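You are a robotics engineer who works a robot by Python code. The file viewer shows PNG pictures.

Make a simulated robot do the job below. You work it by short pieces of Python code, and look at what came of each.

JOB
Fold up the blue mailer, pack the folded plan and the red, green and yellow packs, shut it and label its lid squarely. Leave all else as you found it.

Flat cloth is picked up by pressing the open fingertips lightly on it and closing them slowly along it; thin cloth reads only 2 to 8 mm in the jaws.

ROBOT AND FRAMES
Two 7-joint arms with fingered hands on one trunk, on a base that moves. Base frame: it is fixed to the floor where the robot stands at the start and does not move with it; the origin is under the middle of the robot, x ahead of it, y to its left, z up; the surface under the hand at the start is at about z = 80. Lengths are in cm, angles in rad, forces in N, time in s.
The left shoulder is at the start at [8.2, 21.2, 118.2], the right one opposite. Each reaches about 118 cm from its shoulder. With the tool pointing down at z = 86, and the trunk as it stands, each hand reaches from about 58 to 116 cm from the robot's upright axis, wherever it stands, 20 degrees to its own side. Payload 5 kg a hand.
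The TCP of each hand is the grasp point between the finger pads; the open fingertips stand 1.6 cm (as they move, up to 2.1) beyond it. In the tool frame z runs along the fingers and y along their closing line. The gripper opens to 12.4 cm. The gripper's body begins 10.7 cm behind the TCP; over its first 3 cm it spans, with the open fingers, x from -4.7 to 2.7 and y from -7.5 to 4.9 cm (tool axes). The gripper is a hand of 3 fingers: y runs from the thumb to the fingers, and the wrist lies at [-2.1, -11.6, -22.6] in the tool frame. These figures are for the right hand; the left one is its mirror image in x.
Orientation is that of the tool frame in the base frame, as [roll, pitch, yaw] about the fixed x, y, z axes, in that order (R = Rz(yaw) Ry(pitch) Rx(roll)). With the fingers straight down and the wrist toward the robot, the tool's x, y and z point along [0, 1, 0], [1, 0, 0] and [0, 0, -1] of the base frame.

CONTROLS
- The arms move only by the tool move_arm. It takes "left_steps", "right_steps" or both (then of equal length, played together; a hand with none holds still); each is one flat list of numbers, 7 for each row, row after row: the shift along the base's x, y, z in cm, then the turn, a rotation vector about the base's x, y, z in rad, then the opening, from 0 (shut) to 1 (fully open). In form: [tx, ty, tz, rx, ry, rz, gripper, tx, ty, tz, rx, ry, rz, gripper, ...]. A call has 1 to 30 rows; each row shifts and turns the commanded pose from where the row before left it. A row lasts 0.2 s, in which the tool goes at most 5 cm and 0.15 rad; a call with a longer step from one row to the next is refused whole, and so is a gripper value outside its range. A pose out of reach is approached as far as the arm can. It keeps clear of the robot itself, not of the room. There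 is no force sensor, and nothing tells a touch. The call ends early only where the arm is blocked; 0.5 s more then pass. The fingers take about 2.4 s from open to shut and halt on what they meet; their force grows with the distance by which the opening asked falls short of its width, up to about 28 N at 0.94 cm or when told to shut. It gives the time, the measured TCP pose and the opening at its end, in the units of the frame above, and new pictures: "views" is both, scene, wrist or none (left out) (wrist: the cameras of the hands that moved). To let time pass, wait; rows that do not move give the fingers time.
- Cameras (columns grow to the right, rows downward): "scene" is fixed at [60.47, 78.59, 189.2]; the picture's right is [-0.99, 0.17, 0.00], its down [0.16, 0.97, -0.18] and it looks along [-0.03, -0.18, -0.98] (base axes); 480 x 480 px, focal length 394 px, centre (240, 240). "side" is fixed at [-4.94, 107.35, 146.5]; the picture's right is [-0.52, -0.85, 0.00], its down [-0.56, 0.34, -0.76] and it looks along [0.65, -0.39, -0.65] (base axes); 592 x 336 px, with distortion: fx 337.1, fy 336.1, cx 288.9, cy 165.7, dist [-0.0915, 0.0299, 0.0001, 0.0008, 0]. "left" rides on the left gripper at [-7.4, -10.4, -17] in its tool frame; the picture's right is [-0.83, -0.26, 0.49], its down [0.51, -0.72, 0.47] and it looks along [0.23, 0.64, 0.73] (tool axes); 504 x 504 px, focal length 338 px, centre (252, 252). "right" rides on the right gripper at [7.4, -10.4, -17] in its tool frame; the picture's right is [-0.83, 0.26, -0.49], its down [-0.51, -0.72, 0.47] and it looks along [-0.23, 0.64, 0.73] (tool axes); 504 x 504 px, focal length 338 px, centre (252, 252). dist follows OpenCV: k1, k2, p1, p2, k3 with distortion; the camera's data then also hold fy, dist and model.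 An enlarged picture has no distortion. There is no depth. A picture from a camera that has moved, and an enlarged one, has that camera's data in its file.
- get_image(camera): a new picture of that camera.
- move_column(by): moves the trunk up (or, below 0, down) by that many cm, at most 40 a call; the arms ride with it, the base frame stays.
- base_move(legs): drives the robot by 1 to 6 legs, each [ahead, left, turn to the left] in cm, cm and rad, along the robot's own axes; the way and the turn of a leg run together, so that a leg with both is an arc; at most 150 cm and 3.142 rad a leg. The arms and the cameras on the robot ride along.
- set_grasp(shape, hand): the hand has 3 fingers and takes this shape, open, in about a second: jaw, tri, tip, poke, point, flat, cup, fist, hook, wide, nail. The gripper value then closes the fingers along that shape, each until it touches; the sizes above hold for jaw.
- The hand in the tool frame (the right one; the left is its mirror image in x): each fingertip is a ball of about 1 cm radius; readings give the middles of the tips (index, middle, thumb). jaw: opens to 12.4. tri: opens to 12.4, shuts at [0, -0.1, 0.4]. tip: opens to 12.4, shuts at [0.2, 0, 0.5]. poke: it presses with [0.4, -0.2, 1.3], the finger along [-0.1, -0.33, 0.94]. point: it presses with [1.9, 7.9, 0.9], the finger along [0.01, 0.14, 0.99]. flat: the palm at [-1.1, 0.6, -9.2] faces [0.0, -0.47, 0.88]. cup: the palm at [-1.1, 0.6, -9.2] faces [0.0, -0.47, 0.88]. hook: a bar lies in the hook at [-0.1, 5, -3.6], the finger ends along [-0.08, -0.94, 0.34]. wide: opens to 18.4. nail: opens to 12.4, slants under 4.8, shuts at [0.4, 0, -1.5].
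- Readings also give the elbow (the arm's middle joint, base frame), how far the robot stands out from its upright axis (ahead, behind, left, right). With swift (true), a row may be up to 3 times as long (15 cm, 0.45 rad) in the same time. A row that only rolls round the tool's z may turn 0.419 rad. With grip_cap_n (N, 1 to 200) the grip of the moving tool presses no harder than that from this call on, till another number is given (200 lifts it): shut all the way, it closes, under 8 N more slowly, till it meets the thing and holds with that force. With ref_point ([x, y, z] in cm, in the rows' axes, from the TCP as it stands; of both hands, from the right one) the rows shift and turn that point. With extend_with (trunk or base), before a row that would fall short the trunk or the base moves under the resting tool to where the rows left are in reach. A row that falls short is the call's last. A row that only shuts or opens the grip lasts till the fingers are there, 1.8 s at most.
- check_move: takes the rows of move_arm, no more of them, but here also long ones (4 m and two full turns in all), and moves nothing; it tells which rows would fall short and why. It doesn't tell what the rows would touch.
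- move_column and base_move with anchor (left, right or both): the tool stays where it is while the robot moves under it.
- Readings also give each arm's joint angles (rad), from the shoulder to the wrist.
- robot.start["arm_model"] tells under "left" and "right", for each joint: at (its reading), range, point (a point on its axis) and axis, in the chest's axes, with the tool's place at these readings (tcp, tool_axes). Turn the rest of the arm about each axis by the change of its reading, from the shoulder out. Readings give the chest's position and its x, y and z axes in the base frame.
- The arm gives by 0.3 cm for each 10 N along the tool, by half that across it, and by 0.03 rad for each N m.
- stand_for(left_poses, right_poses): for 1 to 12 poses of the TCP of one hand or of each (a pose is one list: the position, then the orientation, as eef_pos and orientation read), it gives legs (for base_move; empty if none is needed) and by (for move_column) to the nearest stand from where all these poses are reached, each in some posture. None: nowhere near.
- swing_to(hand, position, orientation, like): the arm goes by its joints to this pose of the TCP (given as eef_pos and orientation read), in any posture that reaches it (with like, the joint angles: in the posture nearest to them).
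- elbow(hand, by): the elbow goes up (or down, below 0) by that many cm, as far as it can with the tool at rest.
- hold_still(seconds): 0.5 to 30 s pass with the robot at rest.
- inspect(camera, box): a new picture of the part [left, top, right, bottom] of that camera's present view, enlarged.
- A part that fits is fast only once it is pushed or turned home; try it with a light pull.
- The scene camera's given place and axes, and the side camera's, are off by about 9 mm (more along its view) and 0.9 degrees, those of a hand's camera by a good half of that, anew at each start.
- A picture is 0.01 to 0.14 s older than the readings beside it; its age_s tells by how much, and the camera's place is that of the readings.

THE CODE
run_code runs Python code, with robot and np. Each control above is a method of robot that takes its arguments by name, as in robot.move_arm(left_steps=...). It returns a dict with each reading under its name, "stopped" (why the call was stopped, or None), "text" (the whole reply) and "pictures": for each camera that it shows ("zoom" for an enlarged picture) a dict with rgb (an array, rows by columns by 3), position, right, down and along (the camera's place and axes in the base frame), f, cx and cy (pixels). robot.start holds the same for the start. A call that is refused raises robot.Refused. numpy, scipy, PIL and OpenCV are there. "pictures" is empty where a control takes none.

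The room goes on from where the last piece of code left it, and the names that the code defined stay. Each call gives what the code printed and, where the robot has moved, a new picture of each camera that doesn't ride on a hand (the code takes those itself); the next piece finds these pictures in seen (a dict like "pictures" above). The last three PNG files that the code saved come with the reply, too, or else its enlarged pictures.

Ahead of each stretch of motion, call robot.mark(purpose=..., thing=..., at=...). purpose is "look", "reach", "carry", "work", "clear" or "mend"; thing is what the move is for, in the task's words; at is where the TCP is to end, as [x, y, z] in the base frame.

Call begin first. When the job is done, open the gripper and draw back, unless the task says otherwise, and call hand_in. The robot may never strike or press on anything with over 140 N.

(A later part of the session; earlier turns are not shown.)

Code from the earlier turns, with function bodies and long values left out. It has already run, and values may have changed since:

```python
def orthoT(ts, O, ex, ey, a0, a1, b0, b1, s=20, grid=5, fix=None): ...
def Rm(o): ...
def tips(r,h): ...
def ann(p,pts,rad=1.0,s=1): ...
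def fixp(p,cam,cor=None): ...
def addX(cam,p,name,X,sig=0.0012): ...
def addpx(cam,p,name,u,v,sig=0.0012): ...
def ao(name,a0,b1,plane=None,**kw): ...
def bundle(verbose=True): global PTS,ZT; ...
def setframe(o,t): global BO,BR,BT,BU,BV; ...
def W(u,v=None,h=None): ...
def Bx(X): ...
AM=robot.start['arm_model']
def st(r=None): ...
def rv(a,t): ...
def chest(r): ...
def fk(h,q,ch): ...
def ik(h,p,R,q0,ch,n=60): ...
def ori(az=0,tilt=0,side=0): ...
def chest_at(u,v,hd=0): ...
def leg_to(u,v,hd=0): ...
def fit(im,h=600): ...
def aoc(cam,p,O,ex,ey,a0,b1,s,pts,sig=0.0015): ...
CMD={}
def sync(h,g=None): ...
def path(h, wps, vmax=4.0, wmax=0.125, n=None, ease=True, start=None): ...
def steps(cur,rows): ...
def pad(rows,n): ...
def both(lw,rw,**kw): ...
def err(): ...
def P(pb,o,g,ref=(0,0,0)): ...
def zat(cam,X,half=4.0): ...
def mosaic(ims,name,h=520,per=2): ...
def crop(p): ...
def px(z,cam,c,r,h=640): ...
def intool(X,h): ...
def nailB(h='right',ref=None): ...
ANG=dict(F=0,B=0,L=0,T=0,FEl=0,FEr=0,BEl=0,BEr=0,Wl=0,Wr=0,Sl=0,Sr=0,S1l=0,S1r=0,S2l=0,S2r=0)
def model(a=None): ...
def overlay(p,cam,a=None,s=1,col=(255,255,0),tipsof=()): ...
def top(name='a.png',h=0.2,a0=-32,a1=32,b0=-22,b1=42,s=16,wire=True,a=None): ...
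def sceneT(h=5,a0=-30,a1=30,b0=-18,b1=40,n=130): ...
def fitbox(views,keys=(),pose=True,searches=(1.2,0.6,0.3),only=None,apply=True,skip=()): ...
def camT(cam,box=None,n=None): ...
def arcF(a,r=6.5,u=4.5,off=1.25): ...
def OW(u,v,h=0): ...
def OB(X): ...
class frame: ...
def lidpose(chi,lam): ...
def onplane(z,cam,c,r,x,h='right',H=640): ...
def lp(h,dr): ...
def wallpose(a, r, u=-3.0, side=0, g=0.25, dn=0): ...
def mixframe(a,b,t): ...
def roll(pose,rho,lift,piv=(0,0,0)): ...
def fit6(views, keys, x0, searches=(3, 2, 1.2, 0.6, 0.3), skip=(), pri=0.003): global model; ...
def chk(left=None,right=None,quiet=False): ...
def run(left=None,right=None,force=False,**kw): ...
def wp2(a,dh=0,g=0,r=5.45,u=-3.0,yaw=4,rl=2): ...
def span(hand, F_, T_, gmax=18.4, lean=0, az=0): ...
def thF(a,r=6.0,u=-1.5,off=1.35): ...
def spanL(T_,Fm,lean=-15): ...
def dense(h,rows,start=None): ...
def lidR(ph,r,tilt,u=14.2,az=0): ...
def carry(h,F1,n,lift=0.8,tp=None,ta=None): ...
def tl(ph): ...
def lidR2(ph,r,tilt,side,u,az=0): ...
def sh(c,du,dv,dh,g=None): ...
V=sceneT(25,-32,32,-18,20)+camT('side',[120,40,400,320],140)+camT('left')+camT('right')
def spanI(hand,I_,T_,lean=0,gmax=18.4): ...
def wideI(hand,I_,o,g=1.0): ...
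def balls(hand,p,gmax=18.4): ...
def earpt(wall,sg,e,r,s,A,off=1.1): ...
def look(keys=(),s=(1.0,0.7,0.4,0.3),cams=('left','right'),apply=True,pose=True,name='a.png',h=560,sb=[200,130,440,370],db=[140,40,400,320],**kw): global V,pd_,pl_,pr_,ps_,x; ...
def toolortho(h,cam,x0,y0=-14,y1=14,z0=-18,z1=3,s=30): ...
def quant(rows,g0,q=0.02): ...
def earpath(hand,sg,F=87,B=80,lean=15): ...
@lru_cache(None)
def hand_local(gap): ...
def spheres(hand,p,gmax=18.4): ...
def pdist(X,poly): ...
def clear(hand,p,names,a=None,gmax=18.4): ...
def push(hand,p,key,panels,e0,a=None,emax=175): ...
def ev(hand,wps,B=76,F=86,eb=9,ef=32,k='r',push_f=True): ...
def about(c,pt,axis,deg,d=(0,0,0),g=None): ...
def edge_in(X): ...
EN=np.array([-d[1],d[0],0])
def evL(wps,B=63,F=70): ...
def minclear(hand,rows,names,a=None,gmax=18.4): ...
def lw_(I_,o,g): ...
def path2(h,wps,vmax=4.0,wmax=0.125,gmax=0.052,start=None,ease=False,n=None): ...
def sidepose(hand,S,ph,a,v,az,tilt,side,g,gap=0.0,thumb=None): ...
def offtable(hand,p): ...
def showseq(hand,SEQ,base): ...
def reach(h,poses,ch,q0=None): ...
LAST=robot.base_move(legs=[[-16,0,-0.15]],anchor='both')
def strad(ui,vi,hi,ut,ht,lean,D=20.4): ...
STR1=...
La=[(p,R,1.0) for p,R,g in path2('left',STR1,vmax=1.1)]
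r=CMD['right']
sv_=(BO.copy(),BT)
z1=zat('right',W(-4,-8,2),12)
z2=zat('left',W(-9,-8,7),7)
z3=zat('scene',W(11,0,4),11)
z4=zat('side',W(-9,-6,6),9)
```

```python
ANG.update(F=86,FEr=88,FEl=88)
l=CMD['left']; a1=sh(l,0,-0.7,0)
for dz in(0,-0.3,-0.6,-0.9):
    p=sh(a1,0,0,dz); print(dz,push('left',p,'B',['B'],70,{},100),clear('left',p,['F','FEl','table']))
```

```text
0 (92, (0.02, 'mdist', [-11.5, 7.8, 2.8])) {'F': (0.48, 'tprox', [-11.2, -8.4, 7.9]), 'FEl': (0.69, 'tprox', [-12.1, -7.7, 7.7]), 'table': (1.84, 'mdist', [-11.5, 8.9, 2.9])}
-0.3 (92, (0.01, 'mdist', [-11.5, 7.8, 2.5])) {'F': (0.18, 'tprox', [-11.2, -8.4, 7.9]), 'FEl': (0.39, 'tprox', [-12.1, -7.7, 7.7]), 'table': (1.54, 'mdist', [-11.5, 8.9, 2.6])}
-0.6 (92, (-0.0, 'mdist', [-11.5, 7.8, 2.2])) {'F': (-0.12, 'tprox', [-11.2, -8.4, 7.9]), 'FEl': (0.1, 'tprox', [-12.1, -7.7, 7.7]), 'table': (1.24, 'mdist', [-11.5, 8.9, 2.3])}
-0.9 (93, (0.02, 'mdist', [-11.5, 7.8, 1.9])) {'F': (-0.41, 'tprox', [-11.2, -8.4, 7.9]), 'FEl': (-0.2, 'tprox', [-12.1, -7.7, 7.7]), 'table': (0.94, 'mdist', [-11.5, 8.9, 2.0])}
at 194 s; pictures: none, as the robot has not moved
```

```python
print(balls('left',CMD['left']).round(2),push('left',CMD['left'],'B',['B'],70,{},100))
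for ut in(-7.5,-6.5):
  for vi in(10.0,9.8,9.6):
    for ht in(9.0,8.6):
        p=strad(-10.6,vi,5.3,ut,ht,-70); B_,c=push('left',p,'B',['B'],70,{},100); print(ut,vi,ht,balls('left',p)[1:].round(1).tolist(),B_,c,clear('left',p,['F','FEl','Wl'],dict(B=B_)))
```

```text
[[-10.77  10.29   5.1 ]
 [-11.49   9.65   2.85]
 [ -9.71  -9.61   9.72]] (78, (0.01, 'mdist', [-11.5, 8.5, 3.1]))
-7.5 10.0 9.0 [[-11.3, 9.4, 3.0], [-7.5, -9.8, 9.0]] 84 (0.01, 'mdist', [-11.8, 8.2, 3.3]) {'F': (-0.07, 'tdist', [-8.9, -8.4, 7.9]), 'FEl': (0.34, 'tbase', [-12.1, -5.7, 7.7]), 'Wl': (0.95, 'imid', [-13.4, 8.7, 9.0])}
-7.5 10.0 8.6 [[-11.4, 9.4, 3.0], [-7.5, -9.9, 8.6]] 83 (-0.0, 'mdist', [-11.8, 8.3, 3.3]) {'F': (-0.44, 'tdist', [-8.9, -8.4, 7.9]), 'FEl': (0.05, 'tbase', [-12.1, -5.8, 7.7]), 'Wl': (0.95, 'imid', [-13.4, 8.9, 9.0])}
-7.5 9.8 9.0 [[-11.3, 9.2, 3.0], [-7.5, -10.0, 9.0]] 88 (0.03, 'mdist', [-11.8, 8.0, 3.2]) {'F': (-0.09, 'tdist', [-8.9, -8.4, 7.9]), 'FEl': (0.34, 'tbase', [-12.1, -5.9, 7.7]), 'Wl': (0.91, 'iprox', [-13.6, 8.1, 9.1])}
-7.5 9.8 8.6 [[-11.4, 9.2, 3.0], [-7.5, -10.1, 8.6]] 87 (0.02, 'mdist', [-11.8, 8.0, 3.2]) {'F': (-0.45, 'tdist', [-8.9, -8.4, 7.9]), 'FEl': (0.05, 'tbase', [-12.1, -6.0, 7.7]), 'Wl': (0.96, 'iprox', [-13.6, 8.3, 9.1])}
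-7.5 9.6 9.0 [[-11.3, 9.0, 3.0], [-7.5, -10.2, 9.0]] 92 (0.04, 'mdist', [-11.3, 7.8, 3.0]) {'F': (-0.1, 'tprox', [-9.2, -8.4, 7.9]), 'FEl': (0.34, 'tbase', [-12.1, -6.1, 7.7]), 'Wl': (0.85, 'iprox', [-13.6, 7.5, 9.1])}
-7.5 9.6 8.6 [[-11.4, 9.0, 3.0], [-7.5, -10.3, 8.6]] 91 (0.04, 'mdist', [-11.8, 7.8, 3.2]) {'F': (-0.46, 'tprox', [-9.2, -8.4, 7.9]), 'FEl': (0.05, 'tbase', [-12.1, -6.2, 7.7]), 'Wl': (0.91, 'iprox', [-13.6, 7.7, 9.1])}
-6.5 10.0 9.0 [[-11.3, 9.3, 3.0], [-6.5, -9.6, 9.0]] 86 (0.05, 'mdist', [-12.0, 8.1, 3.4]) {'F': (-0.07, 'tdist', [-7.7, -8.4, 7.9]), 'FEl': (0.3, 'tbase', [-12.1, -5.7, 7.7]), 'Wl': (0.91, 'iprox', [-13.6, 8.4, 9.1])}
-6.5 10.0 8.6 [[-11.3, 9.4, 3.0], [-6.5, -9.7, 8.6]] 85 (0.03, 'mdist', [-12.0, 8.2, 3.4]) {'F': (-0.44, 'tdist', [-7.7, -8.4, 7.9]), 'FEl': (0.01, 'tbase', [-12.1, -5.7, 7.7]), 'Wl': (0.94, 'imid', [-13.3, 8.6, 8.9])}
-6.5 9.8 9.0 [[-11.3, 9.1, 3.0], [-6.5, -9.8, 9.0]] 89 (0.02, 'mdist', [-12.0, 7.9, 3.3]) {'F': (-0.08, 'tdist', [-8.0, -8.4, 7.9]), 'FEl': (0.3, 'tbase', [-12.1, -5.9, 7.7]), 'Wl': (0.86, 'iprox', [-13.6, 8.0, 9.1])}
-6.5 9.8 8.6 [[-11.3, 9.2, 3.0], [-6.5, -9.9, 8.6]] 88 (0.0, 'mdist', [-12.0, 8.0, 3.3]) {'F': (-0.45, 'tdist', [-8.0, -8.4, 7.9]), 'FEl': (0.0, 'tbase', [-12.1, -5.9, 7.7]), 'Wl': (0.92, 'iprox', [-13.6, 8.1, 9.1])}
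-6.5 9.6 9.0 [[-11.3, 8.9, 3.0], [-6.5, -10.0, 9.0]] 93 (0.04, 'mdist', [-11.7, 7.7, 3.1]) {'F': (-0.08, 'tprox', [-8.2, -8.4, 7.9]), 'FEl': (0.3, 'tbase', [-12.1, -6.1, 7.7]), 'Wl': (0.78, 'iprox', [-13.6, 7.3, 9.1])}
-6.5 9.6 8.6 [[-11.3, 9.0, 3.0], [-6.5, -10.1, 8.6]] 92 (0.03, 'mdist', [-12.0, 7.8, 3.3]) {'F': (-0.45, 'tprox', [-8.2, -8.4, 7.9]), 'FEl': (0.0, 'tbase', [-12.1, -6.1, 7.7]), 'Wl': (0.84, 'iprox', [-13.6, 7.5, 9.1])}
at 194 s; pictures: none, as the robot has not moved
```

```python
p1=strad(-10.5,9.85,5.2,-7.1,9.5,-67); p2=strad(-10.5,9.8,5.1,-7.0,8.6,-66)
B_,c=push('left',p2,'B',['B'],70,{},100); print(B_,c,clear('left',p2,['F','FEl','Wl'],dict(B=B_)))
La=[(p,R,1.0) for p,R,g in path2('left',[p1],n=3)+path2('left',[p2],start=p1,n=3)]
robot.mark(purpose='work',thing='hold the front and back walls upright',at=list(map(float,p2[0])))
run(left=La); err()
ANG.update(B=86)
look(['B','BEr','BEl'],s=(1.0,0.7,0.4,0.3),skip=('T','Wr','F','FEl','FEr'),sb=[190,130,440,380])
print(LAST['left_fingertips'],Bx(tips(LAST,'left')),edge_in(W(28.4,-7.35,0)),np.degrees(BT))
```

```text
88 (0.02, 'mdist', [-11.8, 8.0, 3.1]) {'F': (-0.39, 'tdist', [-8.4, -8.4, 7.9]), 'FEl': (0.25, 'tbase', [-12.1, -5.9, 7.7]), 'Wl': (0.7, 'iprox', [-13.6, 8.1, 9.1])}
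l meas-cmd B [-0.136 -0.032  0.152] rot [-0.507  0.037  0.178]
r meas-cmd B [-0.106  0.033 -0.147] rot [ 0.185 -0.051  0.153]
fit n 517 med 0.078 d [ 0.131 -0.014  0.122] {'B': (80.5, 0.1), 'BEr': (83.9, 1.4), 'BEl': (86.3, 0.5)} sd [0.017 0.009 0.033]
[[-0.9, 10.19, -1.94], [1.54, 10.12, -1.8], [-0.18, -10.32, -1.93]] [[-10.882   9.838   5.251]
 [-11.627   9.116   3.037]
 [ -7.28  -10.004   9.064]] -5.416384237920513 8.645518983280486
at 196 s; pictures: scene, side, a.png
```

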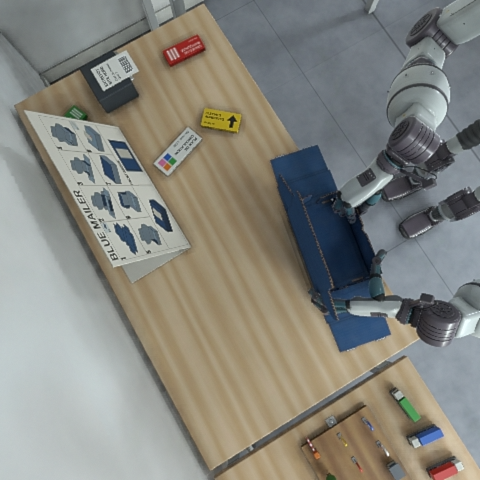

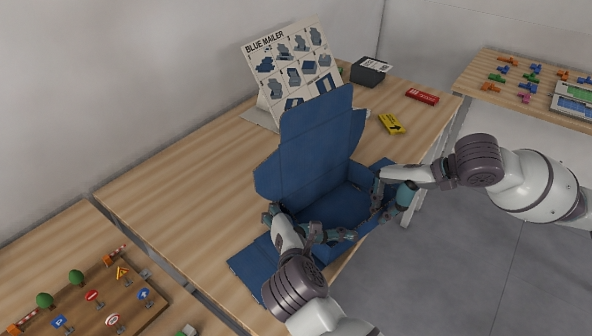

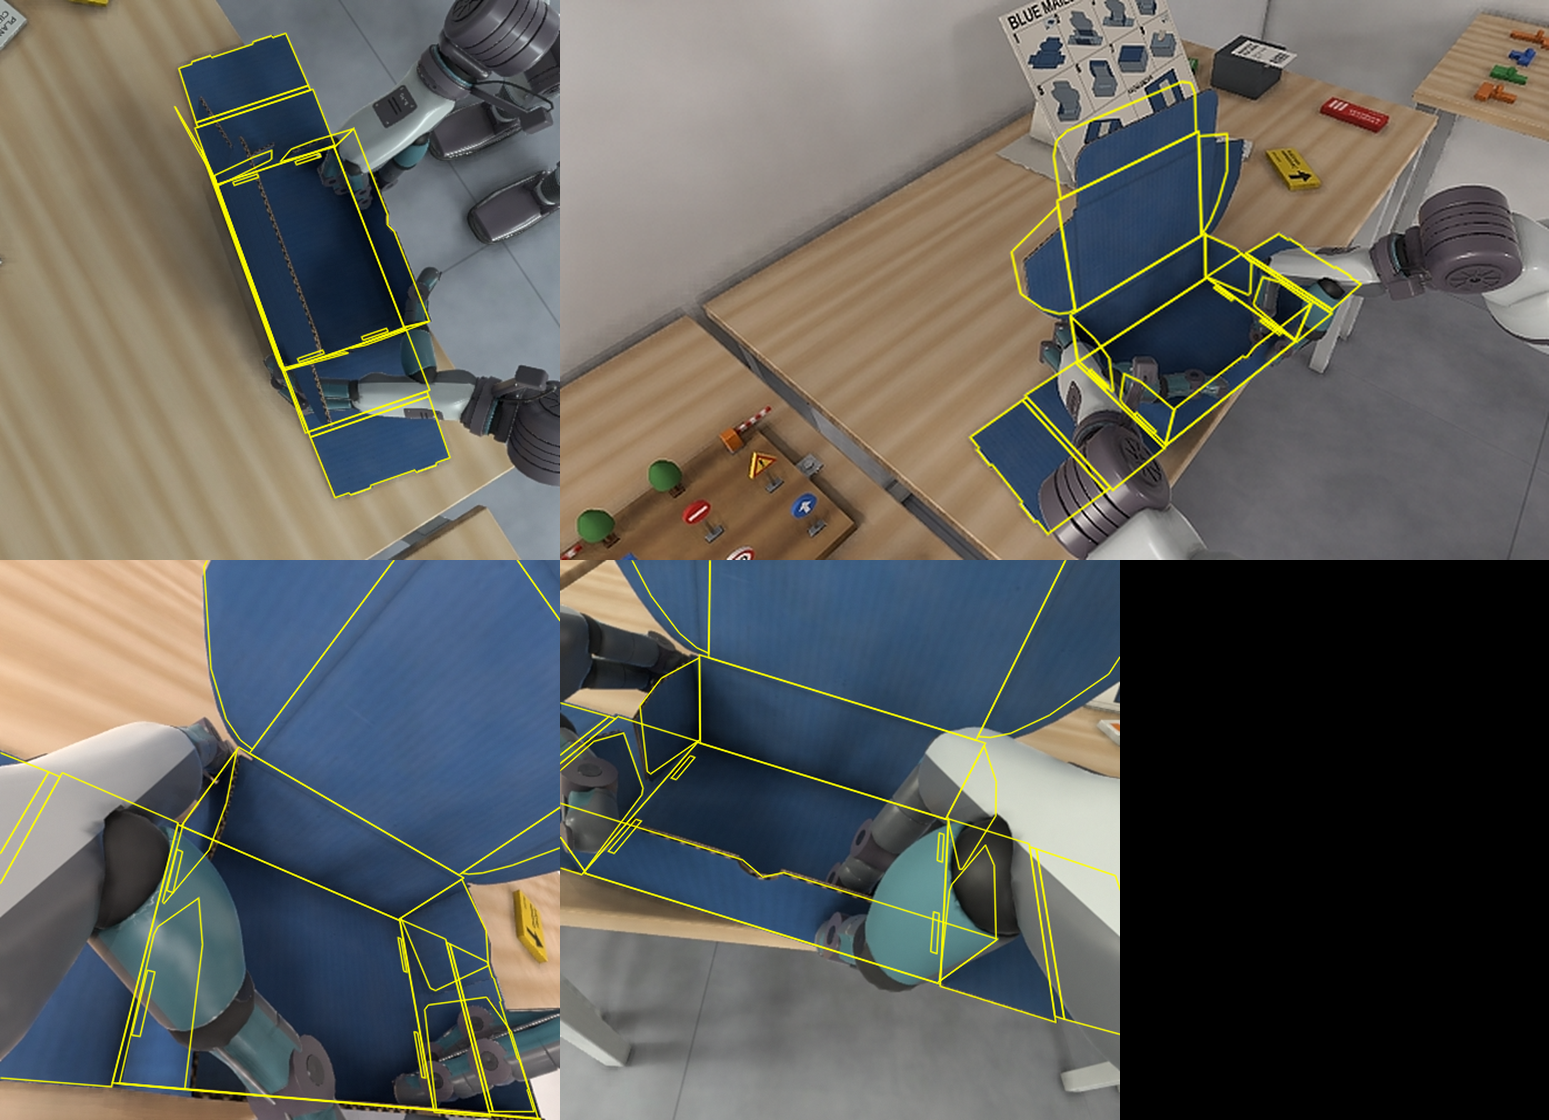

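```python
ANG.update(B=89,BEr=76,BEl=87,L=0,Wr=-8)
x=fitbox(V,['B','Wr'],True,(0.5,0.4,0.3),skip=('F','FEl','FEr','BEl'))
z1=zat('left',W(12,5,6),12); z3=zat('scene',W(12,2,6),13); z4=zat('side',W(12,4,10),16); z2=zat('right',W(0,8,6),14)
mosaic([overlay(z,c) for z,c in((z1,'left'),(z2,'right'),(z3,'scene'),(z4,'side'))],'a.png',640,2)
```

```text
fit n 469 med 0.075 d [ 0.01  -0.034 -0.029] {'B': (87.0, 0.1), 'Wr': (-7.0, 0.3)} sd [0.014 0.01  0.031]
at 196 s; pictures: a.png
```

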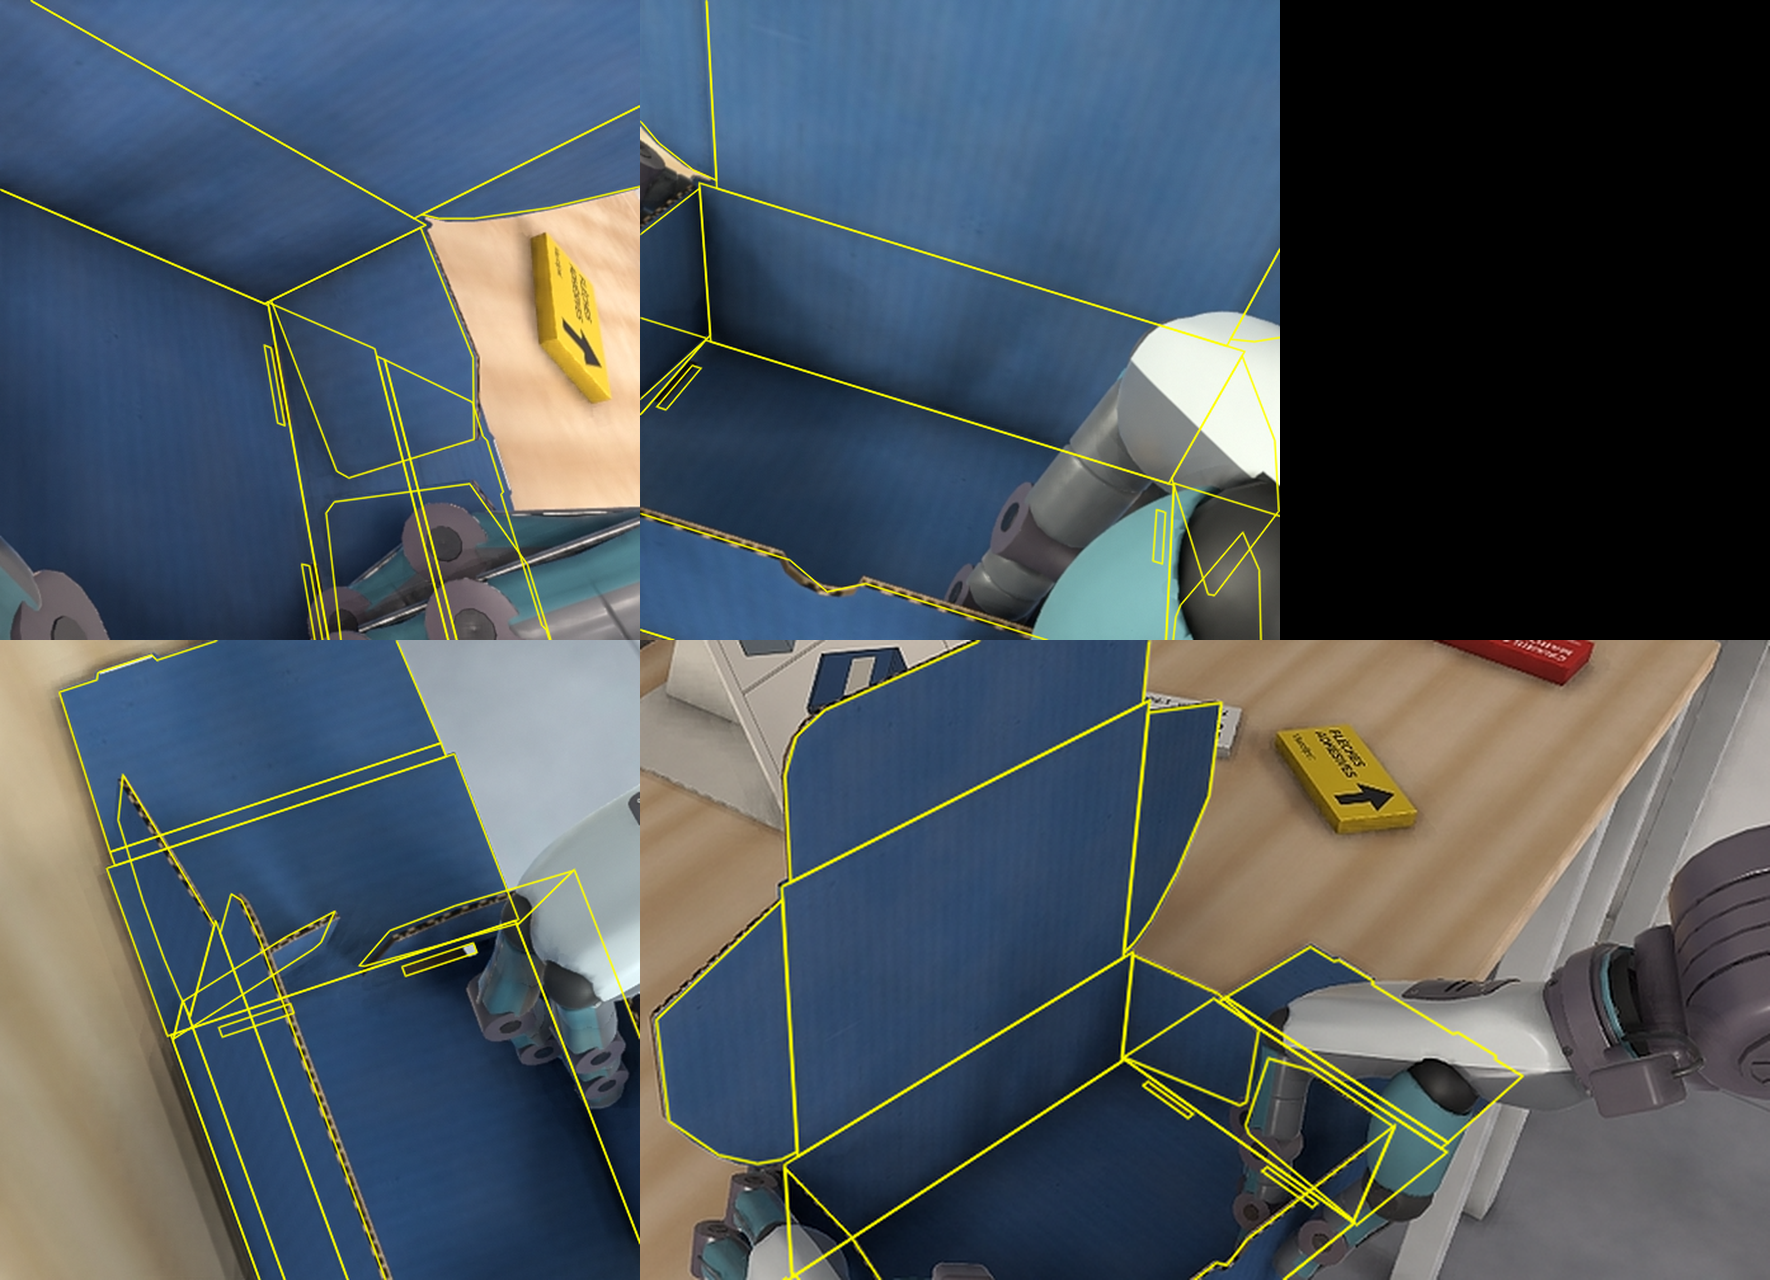

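```python
G_=0.33
SEQ=[(0,0,4.0,-5.0,13,76,0,G_,0.0,None),(10,0,3.9,-4.9,15,74,0,G_,0,None),(22,0,3.6,-4.3,25,68,0,G_,0,None),(38,0,3.3,-3.3,48,58,0,G_,0,None),(58,0,3.2,-3,72,50,-3,G_,0,None),(78,0,3.6,-3,88,46,-6,G_,0,None),(90,10,4.2,-3,90,43,-6,G_,0,None),(90,45,5.0,-3,90,36,-6,G_,0,None),(90,70,5.2,-3,90,31,-6,G_,0,None),
 (90,90,5.2,-3,90,27,-6,G_,0,None),(90,115,5.1,-3,0,0,-6,0,0,5.2),(90,140,5.0,-3,0,0,-6,0,0,4.2),(90,160,4.9,-3,0,0,-6,0,0,3.4),(90,178,4.8,-3,0,0,-6,0,0,3.0)]
PS=showseq('right',SEQ,{})
r=CMD['right']; nb=EN@BR
w0=[(r[0],r[1],0.2)]
pre=[sh(r,0.5,-0.3,3.5,0.22),sh(r,2,-1.5,7.2,0.28),P((17,-17,8),(8,35,10),G_),sh(PS[0],-4.5*nb[0],-4.5*nb[1],-1.2),sh(PS[0],-1.0*nb[0],-1.0*nb[1],-1.2),sh(PS[0],0,0,-0.8)]
Ra=quant(path2('right',pre,start=w0[0],vmax=3.5,ease=True),0.2,0.04); Ra=[(p,R,G_ if i>4 else g) for i,(p,R,g) in enumerate(Ra)]
print(len(Ra),minclear('right',Ra[1:],['F','FEr','Sr','S2r']),min(offtable('right',p) for p in Ra))
Rb=path2('right',PS[:10],start=Ra[-1],vmax=1.8,wmax=0.11); print(len(Rb),min(offtable('right',p) for p in Rb))
print(chk(None,w0+Ra),chk(None,w0+Ra+Rb))
```

```text
(0, 0) [[24.8, -5.0, -4.2], [26.1, -6.7, -12.0]] g0.33 ('mprox', 7.3, -7.4) {'Sr': (4.15, 'imid'), 'S2r': (0.01, 'mprox'), 'Wr': (20.48, 'imid'), 'F': (12.06, 'imid'), 'L': (21.02, 'imid')} (1.34, 'mdist')
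(10, 0) [[25.2, -4.9, -1.7], [26.6, -6.8, -9.5]] g0.33 ('imid', 5.0, -7.5) {'Sr': (4.3, 'imid'), 'S2r': (0.01, 'imid'), 'Wr': (19.39, 'imid'), 'F': (12.28, 'imid'), 'L': (20.15, 'imid')} (1.24, 'mdist')
(22, 0) [[25.1, -4.3, 0.8], [27.1, -6.7, -6.7]] g0.33 ('iprox', 6.0, -7.1) {'Sr': (4.47, 'imid'), 'S2r': (0.0, 'iprox'), 'Wr': (17.61, 'imid'), 'F': (12.37, 'imid'), 'L': (18.71, 'imid')} (0.45, 'mdist')
(38, 0) [[23.7, -3.3, 4.7], [27.4, -5.5, -2.2]] g0.33 ('iprox', 7.1, -5.0) {'Sr': (4.08, 'idist'), 'S2r': (-0.01, 'iprox'), 'Wr': (13.95, 'mmid'), 'F': (11.49, 'idist'), 'L': (16.11, 'imid')} (2.47, 'tdist')
(58, 0) [[20.4, -3.0, 8.9], [25.7, -3.8, 2.7]] g0.33 ('imid', 4.8, -3.1) {'Sr': (3.33, 'idist'), 'S2r': (-0.01, 'imid'), 'Wr': (9.85, 'mmid'), 'F': (8.87, 'idist'), 'L': (12.34, 'mmid')} (1.98, 'tdist')
(78, 0) [[16.5, -3.0, 11.6], [22.2, -2.4, 5.8]] g0.33 ('imid', 5.4, -3.2) {'Sr': (3.47, 'idist'), 'S2r': (-0.01, 'imid'), 'Wr': (8.54, 'mdist'), 'F': (6.83, 'idist'), 'L': (9.48, 'mmid')} (4.77, 'tdist')
(90, 10) [[12.6, -3.0, 13.0], [18.6, -2.2, 7.5]] g0.33 ('imid', 6.1, -3.2) {'Sr': (3.87, 'idist'), 'S2r': (-0.0, 'imid'), 'Wr': (8.12, 'mdist'), 'F': (6.35, 'idist'), 'L': (8.13, 'mdist')} (6.44, 'tdist')
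(90, 45) [[9.3, -3.0, 12.9], [15.9, -2.2, 8.2]] g0.33 ('idist', 5.0, -3.0) {'Sr': (2.51, 'tdist'), 'S2r': (-0.0, 'idist'), 'Wr': (8.17, 'mdist'), 'F': (6.24, 'tdist'), 'L': (8.0, 'mdist')} (7.17, 'tdist')
(90, 70) [[7.4, -3.0, 11.4], [14.4, -2.2, 7.2]] g0.33 ('idist', 5.2, -3.0) {'Sr': (1.0, 'tdist'), 'S2r': (-0.0, 'idist'), 'Wr': (8.64, 'palm'), 'F': (5.33, 'idist'), 'L': (7.91, 'mdist')} (6.2, 'tdist')
(90, 90) [[6.6, -3.0, 9.6], [13.9, -2.2, 6.0]] g0.33 ('idist', 5.2, -3.0) {'Sr': (0.48, 'tdist'), 'S2r': (-0.0, 'idist'), 'Wr': (8.4, 'palm'), 'F': (4.57, 'idist'), 'L': (7.82, 'mdist')} (4.91, 'tdist')
(90, 115) [[6.6, -3.0, 7.2], [13.4, -2.2, 5.3]] g0.27 ('idist', 5.1, -3.0) {'Sr': (0.01, 'tdist'), 'S2r': (-0.01, 'idist'), 'Wr': (8.24, 'palm'), 'F': (4.11, 'imid'), 'L': (7.75, 'mdist')} (4.26, 'tdist')
(90, 140) [[7.6, -3.0, 5.1], [13.4, -2.2, 4.3]] g0.21 ('idist', 5.0, -3.0) {'Sr': (0.03, 'tdist'), 'S2r': (0.03, 'idist'), 'Wr': (8.23, 'palm'), 'F': (3.82, 'imid'), 'L': (7.8, 'mmid')} (3.25, 'tdist')
(90, 160) [[8.9, -3.0, 3.9], [13.4, -2.2, 3.5]] g0.13 ('idist', 4.9, -3.0) {'Sr': (0.03, 'tdist'), 'S2r': (-0.01, 'idist'), 'Wr': (8.17, 'palm'), 'F': (3.65, 'iprox'), 'L': (7.89, 'mmid')} (2.45, 'tdist')
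(90, 178) [[10.3, -3.0, 3.2], [13.4, -2.2, 3.1]] g0.06 ('mdist', 4.6, -0.6) {'Sr': (0.03, 'tdist'), 'S2r': (0.03, 'mdist'), 'Wr': (8.11, 'palm'), 'F': (3.56, 'iprox'), 'L': (7.95, 'mprox')} (2.04, 'tdist')
16 {'F': (2.36, 'mdist', 0), 'FEr': (2.57, 'mdist', 3), 'Sr': (4.43, 'idist', 9), 'S2r': (0.78, 'mprox', 14)} (1.34, 'mdist')
21 (0.49, 'mdist')
CHECK: every row is in reach
CHECK: every row is in reach
True True
at 196 s; pictures: scene, side
```

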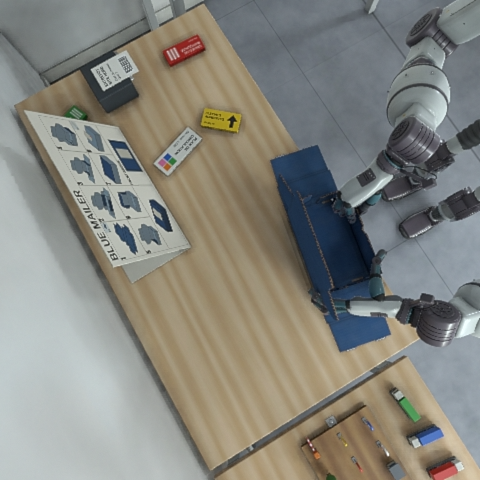

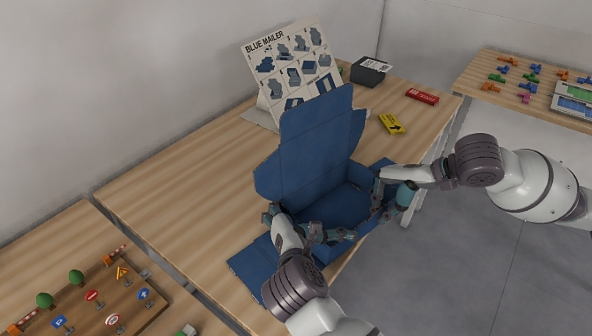

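```python
robot.mark(purpose='reach',thing='right side panel of the blue mailer',at=list(map(float,Ra[-1][0])))
run(right=w0+Ra); err()
look([],s=(0.6,0.4,0.3),skip=('T','Wr','F','FEl','FEr','BEl'),sb=[190,110,440,380],db=[180,60,440,320])
print(Bx(tips(LAST,'right')),edge_in(W(28.4,-7.35,0)),np.degrees(BT))
```

```text
l meas-cmd B [-0.101 -0.068  0.132] rot [-0.568  0.207  0.166]
r meas-cmd B [-0.175  0.166 -0.099] rot [ 0.115 -0.209 -0.119]
fit n 351 med 0.066 d [ 0.065 -0.062 -0.37 ] {} sd [0.015 0.01  0.035]
[[ 24.627  -4.515  -5.189]
 [ 26.968  -3.944  -5.143]
 [ 25.841  -6.396 -12.936]] -5.707893941899969 8.246411969107172
at 201 s; pictures: scene, side, a.png
```

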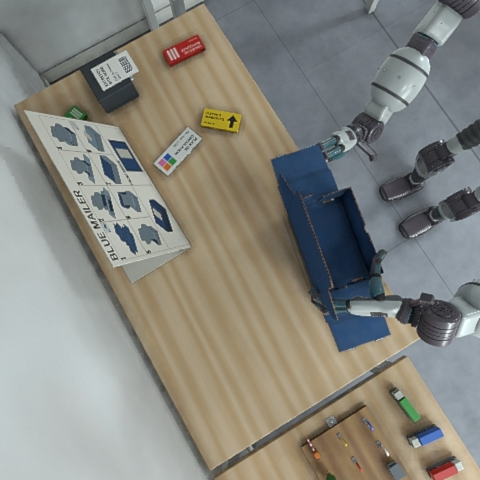

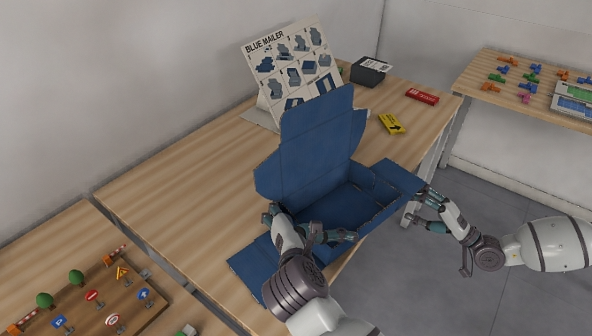

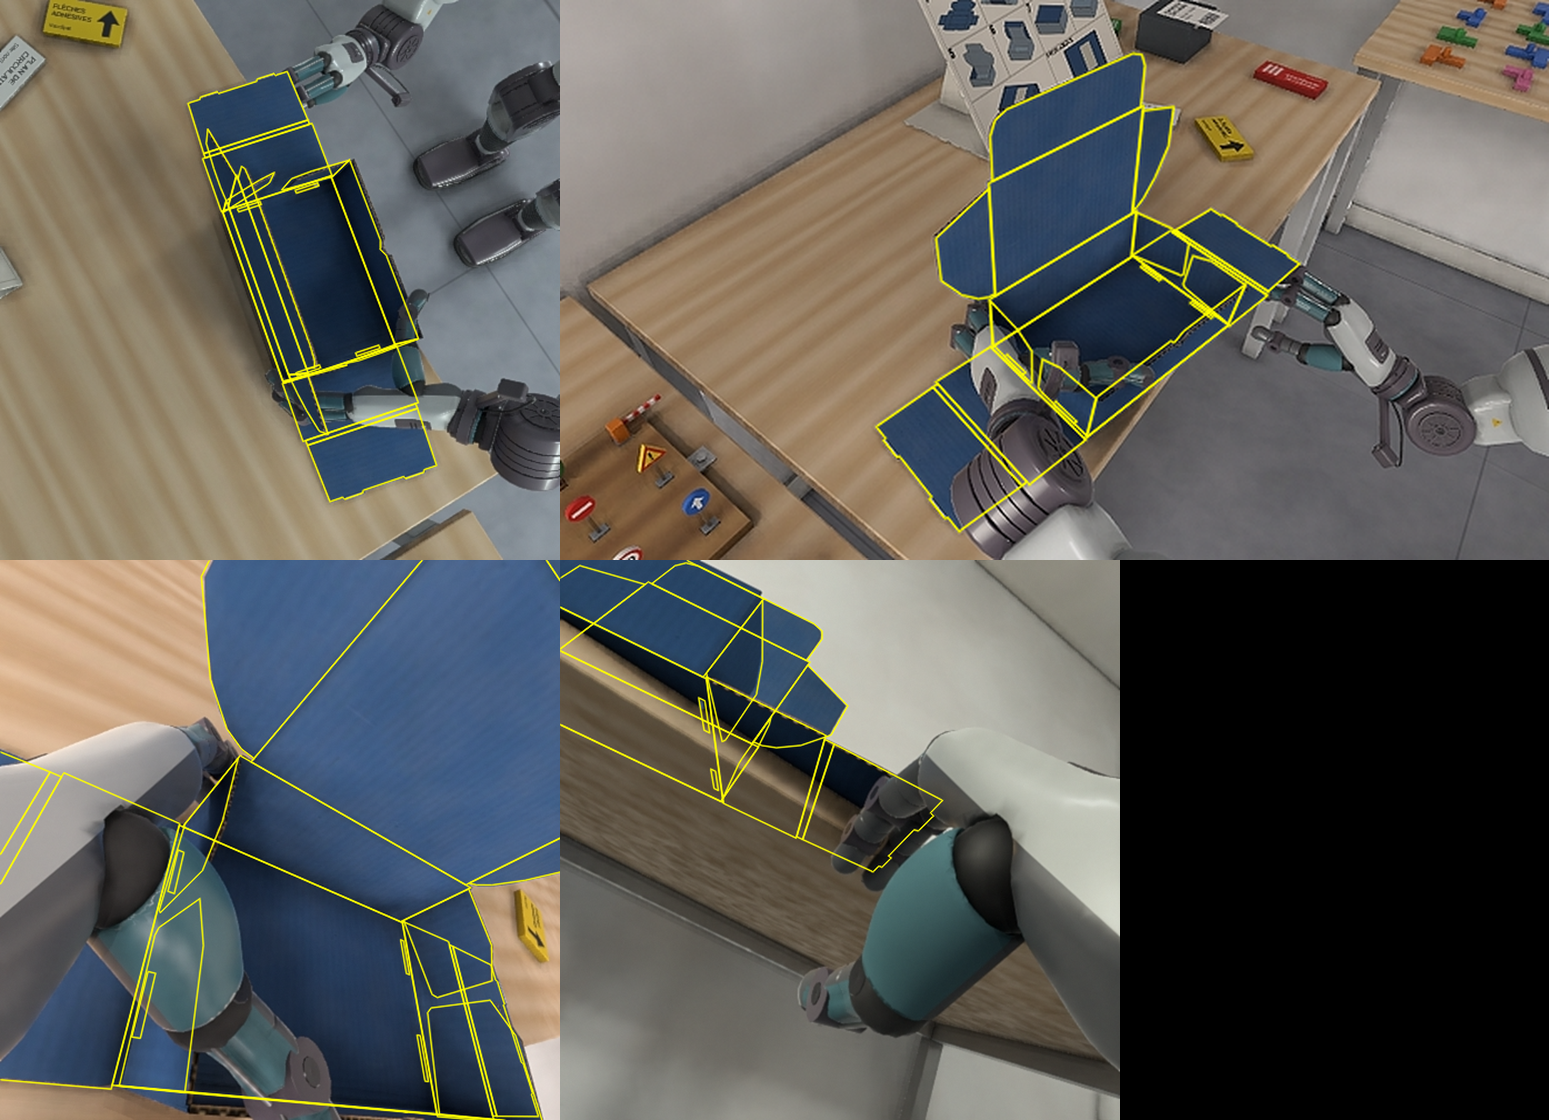

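```python
ANG.update(F=85)
PS=[sidepose('right',*s)[0] for s in SEQ]
Rb=path2('right',PS[:5],vmax=1.8,wmax=0.11); print(len(Rb),min(offtable('right',p) for p in Rb))
robot.mark(purpose='work',thing='right side wall of the blue mailer',at=list(map(float,PS[4][0])))
run(right=Rb); err()
ANG.update(Sr=58,BEr=84)
look(['Sr','B'],s=(1.2,0.8,0.5,0.3),skip=('T','Wr','F','FEl','FEr','BEl','BEr'),sb=[190,110,440,380],db=[180,60,440,320])
print(Bx(tips(LAST,'right')),np.degrees(BT))
```

```text
12 (0.67, 'mdist')
CHECK: right hand would fall short: row 11, 12 (row 11: joint 3, 7 at its end (1 is at the shoulder); short by 1.1 cm and 0.087 rad; another posture of the arm reaches the last pose; with extend_with the robot looks for a place from which the rows are in reach)
Traceback (most recent call last):
  File "code134", line 5, in <module>
    run(right=Rb); err()
    ~~~^^^^^^^^^^
  File "code54", line 13, in run
    if not chk(left,right,True) and not force: raise RuntimeError('not in reach; nothing moved')
                                               ^^^^^^^^^^^^^^^^^^^^^^^^^^^^^^^^^^^^^^^^^^^^^^^^^
RuntimeError: not in reach; nothing moved
at 201 s; pictures: scene, side
```

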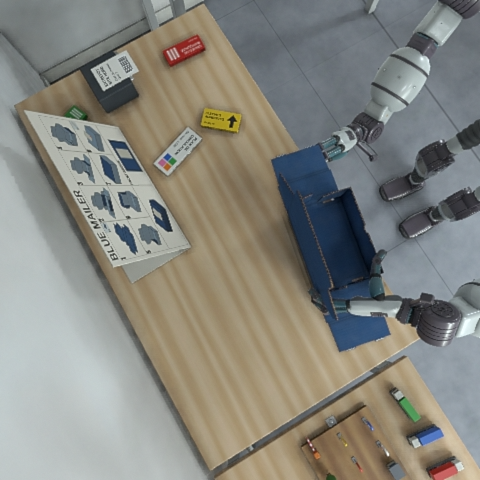

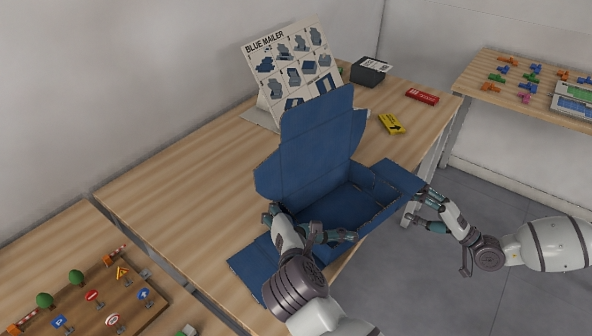

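```python
print(LAST['right_joint angles'],LAST['right_elbow'],Bx(LAST['right_elbow']))
def trace(h,rows,q0=None,pr=True):
    q=np.array(LAST[h+'_joint angles']) if q0 is None else np.array(q0); ch=chest(LAST)
    for r_ in rows:
        q,e,pts=ik(h,r_[0],r_[1],q,ch)
        if pr: print(q.round(2),round(e,3),Bx(pts[3]).round(0))
    return q
Rall=path2('right',PS,vmax=1.8,wmax=0.11)
trace('right',Rall[::2])
```

```text
[0.166, 0.539, -0.616, 1.482, -2.302, -1.004, 2.705] [-15.07, 4.74, 89.92] [ 55.022 -59.33   10.02 ]
[ 0.14  0.57 -0.6   1.55 -2.28 -0.96  2.68] 0.0 [ 56. -60.  11.]
[ 0.13  0.69 -0.59  1.69 -2.23 -0.81  2.71] 0.0 [ 61. -60.  14.]
[ 0.19  0.85 -0.65  1.76 -2.24 -0.67  2.86] 0.001 [ 66. -56.  19.]
[ 0.43  1.04 -0.92  1.78 -2.22 -0.65  3.  ] 0.001 [ 71. -49.  26.]
[ 1.41  1.11 -2.08  1.77 -1.95 -0.89  3.  ] 0.001 [ 71. -33.  39.]
[ 1.84  0.97 -2.57  1.8  -1.87 -0.96  3.  ] 0.071 [ 67. -26.  48.]
[ 1.92  0.95 -2.57  1.84 -1.95 -0.85  3.  ] 0.171 [ 66. -25.  50.]
[ 1.97  0.9  -2.57  1.86 -1.99 -0.78  3.  ] 0.237 [ 64. -23.  52.]
[ 2.02  0.85 -2.57  1.89 -1.95 -0.71  3.  ] 0.224 [ 63. -21.  53.]
[ 2.09  0.77 -2.57  1.93 -1.86 -0.54  3.  ] 0.176 [ 60. -19.  56.]
[ 2.1   0.69 -2.57  1.9  -1.8  -0.41  3.  ] 0.132 [ 56. -17.  57.]
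[ 2.14  0.61 -2.57  1.9  -1.74 -0.2   3.  ] 0.097 [ 53. -16.  59.]
[ 2.14  0.56 -2.57  1.88 -1.71 -0.07  3.  ] 0.077 [ 51. -15.  60.]
[ 2.14  0.56 -2.57  1.88 -1.72 -0.03  3.  ] 0.075 [ 51. -15.  59.]
at 201 s; pictures: none, as the robot has not moved
```

```python
def family(h,p,ch=None,n=60,seed=0):
    ch=ch or chest(LAST); rng=np.random.default_rng(seed); lo,hi=np.array(AM[h]['range']).T; out=[]
    for _ in range(n):
        q0=np.array([rng.uniform(0,1.5),rng.uniform(0.2,1.4),rng.uniform(-1.5,0.3),1.8,rng.uniform(-2.8,2.8),rng.uniform(-1.5,1.5),rng.uniform(-2.9,2.9)])
        q,e,pts=ik(h,p[0],p[1],q0,ch,100)
        if e<3e-3: out.append((q,Bx(pts[3])))
    return out
for i in(0,3,5,7,9,11,13):
    F_=family('right',PS[i]); print(SEQ[i][:2])
    for br in(-1,1):
        f_=sorted([f for f in F_ if np.sign(f[0][5])==br],key=lambda f:f[1][2])
        for f in ([f_[0],f_[len(f_)//2],f_[-1]] if f_ else []): print('  ',f[0].round(2),f[1].round(0))
```

```text
(0, 0)
   [ 0.01 -0.02  0.12  1.52  2.85 -0.81 -2.82] [ 33. -70.   6.]
   [ 0.15  0.55 -0.61  1.52 -2.28 -0.99  2.69] [ 55. -60.  10.]
   [ 0.58  0.78 -1.35  1.52 -1.76 -1.39  2.48] [ 62. -45.  17.]
   [ 0.    0.01  0.09  1.52 -0.24  0.8   0.28] [ 34. -70.   6.]
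   [ 0.02  0.28 -0.22  1.52  0.33  0.81 -0.12] [ 45. -67.   7.]
   [ 0.59  0.78 -1.36  1.52  1.38  1.39 -0.66] [ 62. -45.  17.]
(38, 0)
   [ 0.13  0.1   0.31  1.78  1.79 -1.01 -1.56] [ 38. -63.   5.]
   [ 0.23  0.91 -0.53  1.78 -2.86 -0.48 -2.71] [ 68. -54.  21.]
   [ 0.86  1.14 -1.43  1.78 -2.07 -0.75  3.  ] [ 72. -41.  32.]
   [ 0.14  0.08  0.33  1.78 -1.37  1.03  1.58] [ 37. -63.   5.]
   [ 0.17  0.83 -0.4   1.78  0.02  0.47  0.64] [ 66. -56.  19.]
   [ 1.08  1.14 -1.71  1.78  1.18  0.84 -0.2 ] [ 72. -38.  35.]
(78, 0)
   [ 0.53  0.03  0.36  1.69  1.45 -1.74 -1.34] [ 33. -45.   6.]
   [ 1.    1.05 -1.16  1.69  2.86 -0.72 -2.  ] [ 69. -36.  32.]
   [ 1.85  0.96 -2.35  1.69 -2.49 -0.82 -2.71] [ 66. -25.  48.]
   [ 0.46  0.29  0.1   1.69 -1.45  1.45  1.8 ] [ 45. -47.   7.]
   [ 0.85  1.01 -0.95  1.69 -0.45  0.76  1.27] [ 69. -38.  29.]
   [ 1.86  0.95 -2.36  1.69  0.66  0.82  0.43] [ 66. -25.  49.]
(90, 45)
   [ 0.55  0.04  0.17  1.79  1.3  -1.67 -1.22] [ 33. -44.   6.]
   [ 1.21  0.99 -1.32  1.79  2.54 -0.55 -1.64] [ 67. -31.  34.]
   [ 2.09  0.76 -2.56  1.79 -2.27 -0.65 -2.8 ] [ 59. -19.  56.]
   [ 0.54  0.21  0.03  1.79 -1.71  1.5   1.96] [ 40. -44.   7.]
   [ 1.03  0.95 -1.08  1.79 -0.82  0.63  1.66] [ 66. -33.  30.]
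   [ 2.05  0.79 -2.5   1.79  0.8   0.62  0.39] [ 60. -20.  55.]
(90, 90)
   [ 0.55  0.11  0.01  1.8   1.2  -1.59 -1.17] [ 36. -43.   7.]
   [ 1.57  0.93 -1.78  1.8   2.62 -0.38 -1.64] [ 65. -25.  41.]
   [ 2.1   0.67 -2.56  1.8  -2.22 -0.49 -2.82] [ 56. -17.  57.]
   [ 0.55  0.15 -0.02  1.8  -1.92  1.55  1.99] [ 37. -43.   7.]
   [ 1.12  0.9  -1.18  1.8  -1.13  0.6   1.94] [ 65. -30.  31.]
   [ 2.1   0.67 -2.56  1.8   0.92  0.49  0.33] [ 56. -17.  57.]
(90, 140)
   [ 0.59 -0.08  0.06  1.83  0.73 -1.83 -1.24] [ 27. -43.   7.]
   [ 1.6   0.85 -1.76  1.83  1.73 -0.49 -0.77] [ 62. -22.  42.]
   [ 2.15  0.56 -2.57  1.83 -2.54 -0.18 -2.45] [ 51. -15.  60.]
   [ 0.59  0.09 -0.08  1.83 -2.27  1.7   2.02] [ 34. -42.   7.]
   [ 1.25  0.84 -1.3   1.83 -1.61  0.74  2.4 ] [ 62. -27.  32.]
   [ 2.08  0.64 -2.44  1.83 -0.09  0.15  1.32] [ 54. -16.  57.]
(90, 178)
   [ 0.59 -0.1   0.07  1.82  0.63 -1.86 -1.29] [ 26. -43.   7.]
   [ 1.06  0.78 -1.05  1.82  1.37 -0.95 -0.73] [ 60. -29.  27.]
   [ 2.1   0.6  -2.5   1.82  2.86 -0.13 -1.6 ] [ 52. -15.  58.]
   [ 0.59  0.09 -0.09  1.82 -2.34  1.73  2.  ] [ 34. -42.   7.]
   [ 1.29  0.84 -1.36  1.82 -1.67  0.77  2.45] [ 62. -26.  33.]
   [ 2.13  0.57 -2.54  1.82  0.01  0.13  1.26] [ 51. -15.  59.]
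at 201 s; pictures: none, as the robot has not moved
```

```python
SEQ=[(0,0,4.0,-4.8,13,76,0,G_,0.0,None),(10,0,3.9,-4.8,12,68,0,G_,0,None),(20,0,3.4,-5.0,10,50,0,G_,0,None),(32,0,2.6,-4.6,10,27,0,G_,0,None),(48,0,2.2,-3.8,15,12,8,G_,0,None),(68,0,3.2,-3.3,28,13,16,G_,0,None),(88,0,3.9,-3,46,20,16,G_,0,None),(90,25,4.7,-3,62,26,10,G_,0,None),(90,55,5.2,-3,78,29,2,G_,0,None),(90,75,5.2,-3,88,28,-3,G_,0,None),
 (90,90,5.2,-3,90,26,-4,G_,0,None),(90,115,5.1,-3,0,0,-4,0,0,5.2),(90,140,5.0,-3,0,0,-4,0,0,4.2),(90,160,4.9,-3,0,0,-4,0,0,3.4),(90,178,4.8,-3,0,0,-4,0,0,3.0)]
PS=showseq('right',SEQ,{})
Rall=path2('right',PS,vmax=1.8,wmax=0.12); print(len(Rall),min(offtable('right',p) for p in Rall))
trace('right',Rall[::2]); chk(None,Rall)
```

```text
(0, 0) [[24.8, -4.8, -4.2], [26.1, -6.5, -12.1]] g0.33 ('mprox', 7.3, -7.4) {'Sr': (4.17, 'imid'), 'S2r': (0.01, 'mprox'), 'Wr': (20.38, 'imid'), 'F': (12.09, 'imid'), 'L': (20.92, 'imid')} (1.38, 'mdist')
(10, 0) [[25.3, -4.8, -2.3], [26.8, -7.6, -9.8]] g0.33 ('iprox', 5.0, -7.5) {'Sr': (4.44, 'imid'), 'S2r': (0.01, 'iprox'), 'Wr': (19.45, 'imid'), 'F': (12.36, 'imid'), 'L': (20.18, 'imid')} (1.51, 'idist')
(20, 0) [[25.3, -5.0, -0.9], [27.1, -10.0, -7.1]] g0.33 ('iprox', 5.2, -7.4) {'Sr': (4.52, 'imid'), 'S2r': (0.0, 'iprox'), 'Wr': (18.43, 'imid'), 'F': (12.3, 'imid'), 'L': (19.31, 'imid')} (1.69, 'idist')
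(32, 0) [[25.4, -4.6, 0.1], [27.5, -11.6, -3.6]] g0.33 ('iprox', 6.7, -7.4) {'Sr': (5.1, 'imid'), 'S2r': (0.02, 'iprox'), 'Wr': (16.55, 'iprox'), 'F': (12.46, 'iprox'), 'L': (18.07, 'iprox')} (1.15, 'idist')
(48, 0) [[23.3, -3.8, 4.6], [26.2, -11.2, 2.8]] g0.33 ('iprox', 7.9, -4.6) {'Sr': (4.38, 'imid'), 'S2r': (0.01, 'iprox'), 'Wr': (12.69, 'iprox'), 'F': (11.01, 'idist'), 'L': (14.99, 'imid')} (3.32, 'mdist')
(68, 0) [[19.1, -3.3, 10.0], [23.5, -9.8, 8.0]] g0.33 ('iprox', 7.4, -1.7) {'Sr': (3.51, 'idist'), 'S2r': (0.0, 'iprox'), 'Wr': (9.31, 'mprox'), 'F': (7.91, 'idist'), 'L': (11.81, 'imid')} (8.32, 'mdist')
(88, 0) [[14.5, -3.0, 12.5], [20.5, -7.7, 9.5]] g0.33 ('imid', 5.5, -2.1) {'Sr': (3.75, 'idist'), 'S2r': (-0.01, 'imid'), 'Wr': (7.81, 'mprox'), 'F': (6.5, 'idist'), 'L': (8.54, 'mmid')} (9.35, 'tdist')
(90, 25) [[11.2, -3.0, 13.4], [17.9, -5.7, 9.7]] g0.33 ('idist', 4.7, -3.0) {'Sr': (3.87, 'mdist'), 'S2r': (-0.0, 'idist'), 'Wr': (7.6, 'mmid'), 'F': (5.69, 'tdist'), 'L': (7.6, 'mmid')} (8.78, 'tdist')
(90, 55) [[8.4, -3.0, 12.5], [15.5, -3.6, 8.5]] g0.33 ('idist', 5.2, -3.0) {'Sr': (2.11, 'tdist'), 'S2r': (-0.0, 'idist'), 'Wr': (8.19, 'mprox'), 'F': (4.89, 'tdist'), 'L': (7.77, 'mmid')} (7.46, 'tdist')
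(90, 75) [[7.1, -3.0, 10.9], [14.4, -2.4, 7.2]] g0.33 ('idist', 5.2, -3.0) {'Sr': (0.96, 'tdist'), 'S2r': (-0.0, 'idist'), 'Wr': (8.2, 'palm'), 'F': (5.24, 'idist'), 'L': (7.88, 'mdist')} (6.11, 'tdist')
(90, 90) [[6.6, -3.0, 9.6], [13.9, -2.2, 6.1]] g0.33 ('idist', 5.2, -3.0) {'Sr': (0.53, 'tdist'), 'S2r': (-0.0, 'idist'), 'Wr': (8.0, 'palm'), 'F': (4.7, 'idist'), 'L': (7.81, 'mdist')} (5.01, 'tdist')
(90, 115) [[6.6, -3.0, 7.2], [13.4, -2.2, 5.3]] g0.27 ('idist', 5.1, -3.0) {'Sr': (0.01, 'tdist'), 'S2r': (-0.01, 'idist'), 'Wr': (7.86, 'palm'), 'F': (4.28, 'imid'), 'L': (7.71, 'mmid')} (4.26, 'tdist')
(90, 140) [[7.6, -3.0, 5.1], [13.4, -2.2, 4.3]] g0.21 ('idist', 5.0, -3.0) {'Sr': (0.03, 'tdist'), 'S2r': (0.03, 'idist'), 'Wr': (7.83, 'palm'), 'F': (4.06, 'imid'), 'L': (7.73, 'mmid')} (3.25, 'tdist')
(90, 160) [[8.9, -3.0, 3.9], [13.4, -2.2, 3.5]] g0.13 ('idist', 4.9, -3.0) {'Sr': (0.03, 'tdist'), 'S2r': (-0.01, 'idist'), 'Wr': (7.77, 'palm'), 'F': (3.93, 'iprox'), 'L': (7.69, 'palm')} (2.45, 'tdist')
(90, 178) [[10.3, -3.0, 3.2], [13.4, -2.2, 3.1]] g0.06 ('mdist', 4.7, -0.6) {'Sr': (0.03, 'tdist'), 'S2r': (0.03, 'mdist'), 'Wr': (7.73, 'palm'), 'F': (3.87, 'iprox'), 'L': (7.66, 'palm')} (2.04, 'tdist')
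30 (1.17, 'idist')
[ 0.11  0.56 -0.57  1.6  -2.23 -0.9   2.63] 0.0 [ 56. -61.  11.]
[-0.02  0.54 -0.39  1.84 -1.97 -0.55  2.34] 0.0 [ 56. -67.  12.]
[-0.09  0.46 -0.25  2.02 -1.15 -0.34  1.48] 0.002 [ 54. -70.  11.]
[ 0.06  0.73 -0.45  2.14 -0.58 -0.68  1.19] 0.0 [ 63. -61.  16.]
[ 0.22  0.88 -0.55  2.21 -0.16 -0.83  1.06] 0.0 [ 67. -54.  20.]
[ 0.41  0.98 -0.62  2.24  0.24 -0.89  0.96] 0.0 [ 70. -48.  24.]
[ 0.52  1.05 -0.66  2.22  0.49 -0.78  0.84] 0.0 [ 71. -46.  28.]
[ 0.65  1.09 -0.74  2.18  0.75 -0.66  0.65] 0.001 [ 72. -43.  30.]
[ 0.82  1.1  -0.89  2.11  1.08 -0.51  0.27] 0.0 [ 71. -40.  32.]
[ 0.95  1.07 -1.01  2.03  1.48 -0.45 -0.23] 0.0 [ 70. -37.  32.]
[ 0.96  0.99 -0.99  1.94  1.78 -0.53 -0.71] 0.0 [ 68. -35.  30.]
[ 0.97  0.89 -0.95  1.83  1.9  -0.68 -1.04] 0.0 [ 65. -33.  27.]
[ 1.05  0.84 -1.04  1.79  1.77 -0.75 -1.  ] 0.0 [ 63. -31.  28.]
[ 1.17  0.81 -1.19  1.81  1.53 -0.83 -0.76] 0.001 [ 61. -27.  30.]
[ 1.19  0.81 -1.21  1.8   1.47 -0.87 -0.72] 0.0 [ 61. -27.  30.]
CHECK: every row is in reach
at 201 s; pictures: scene, side
```

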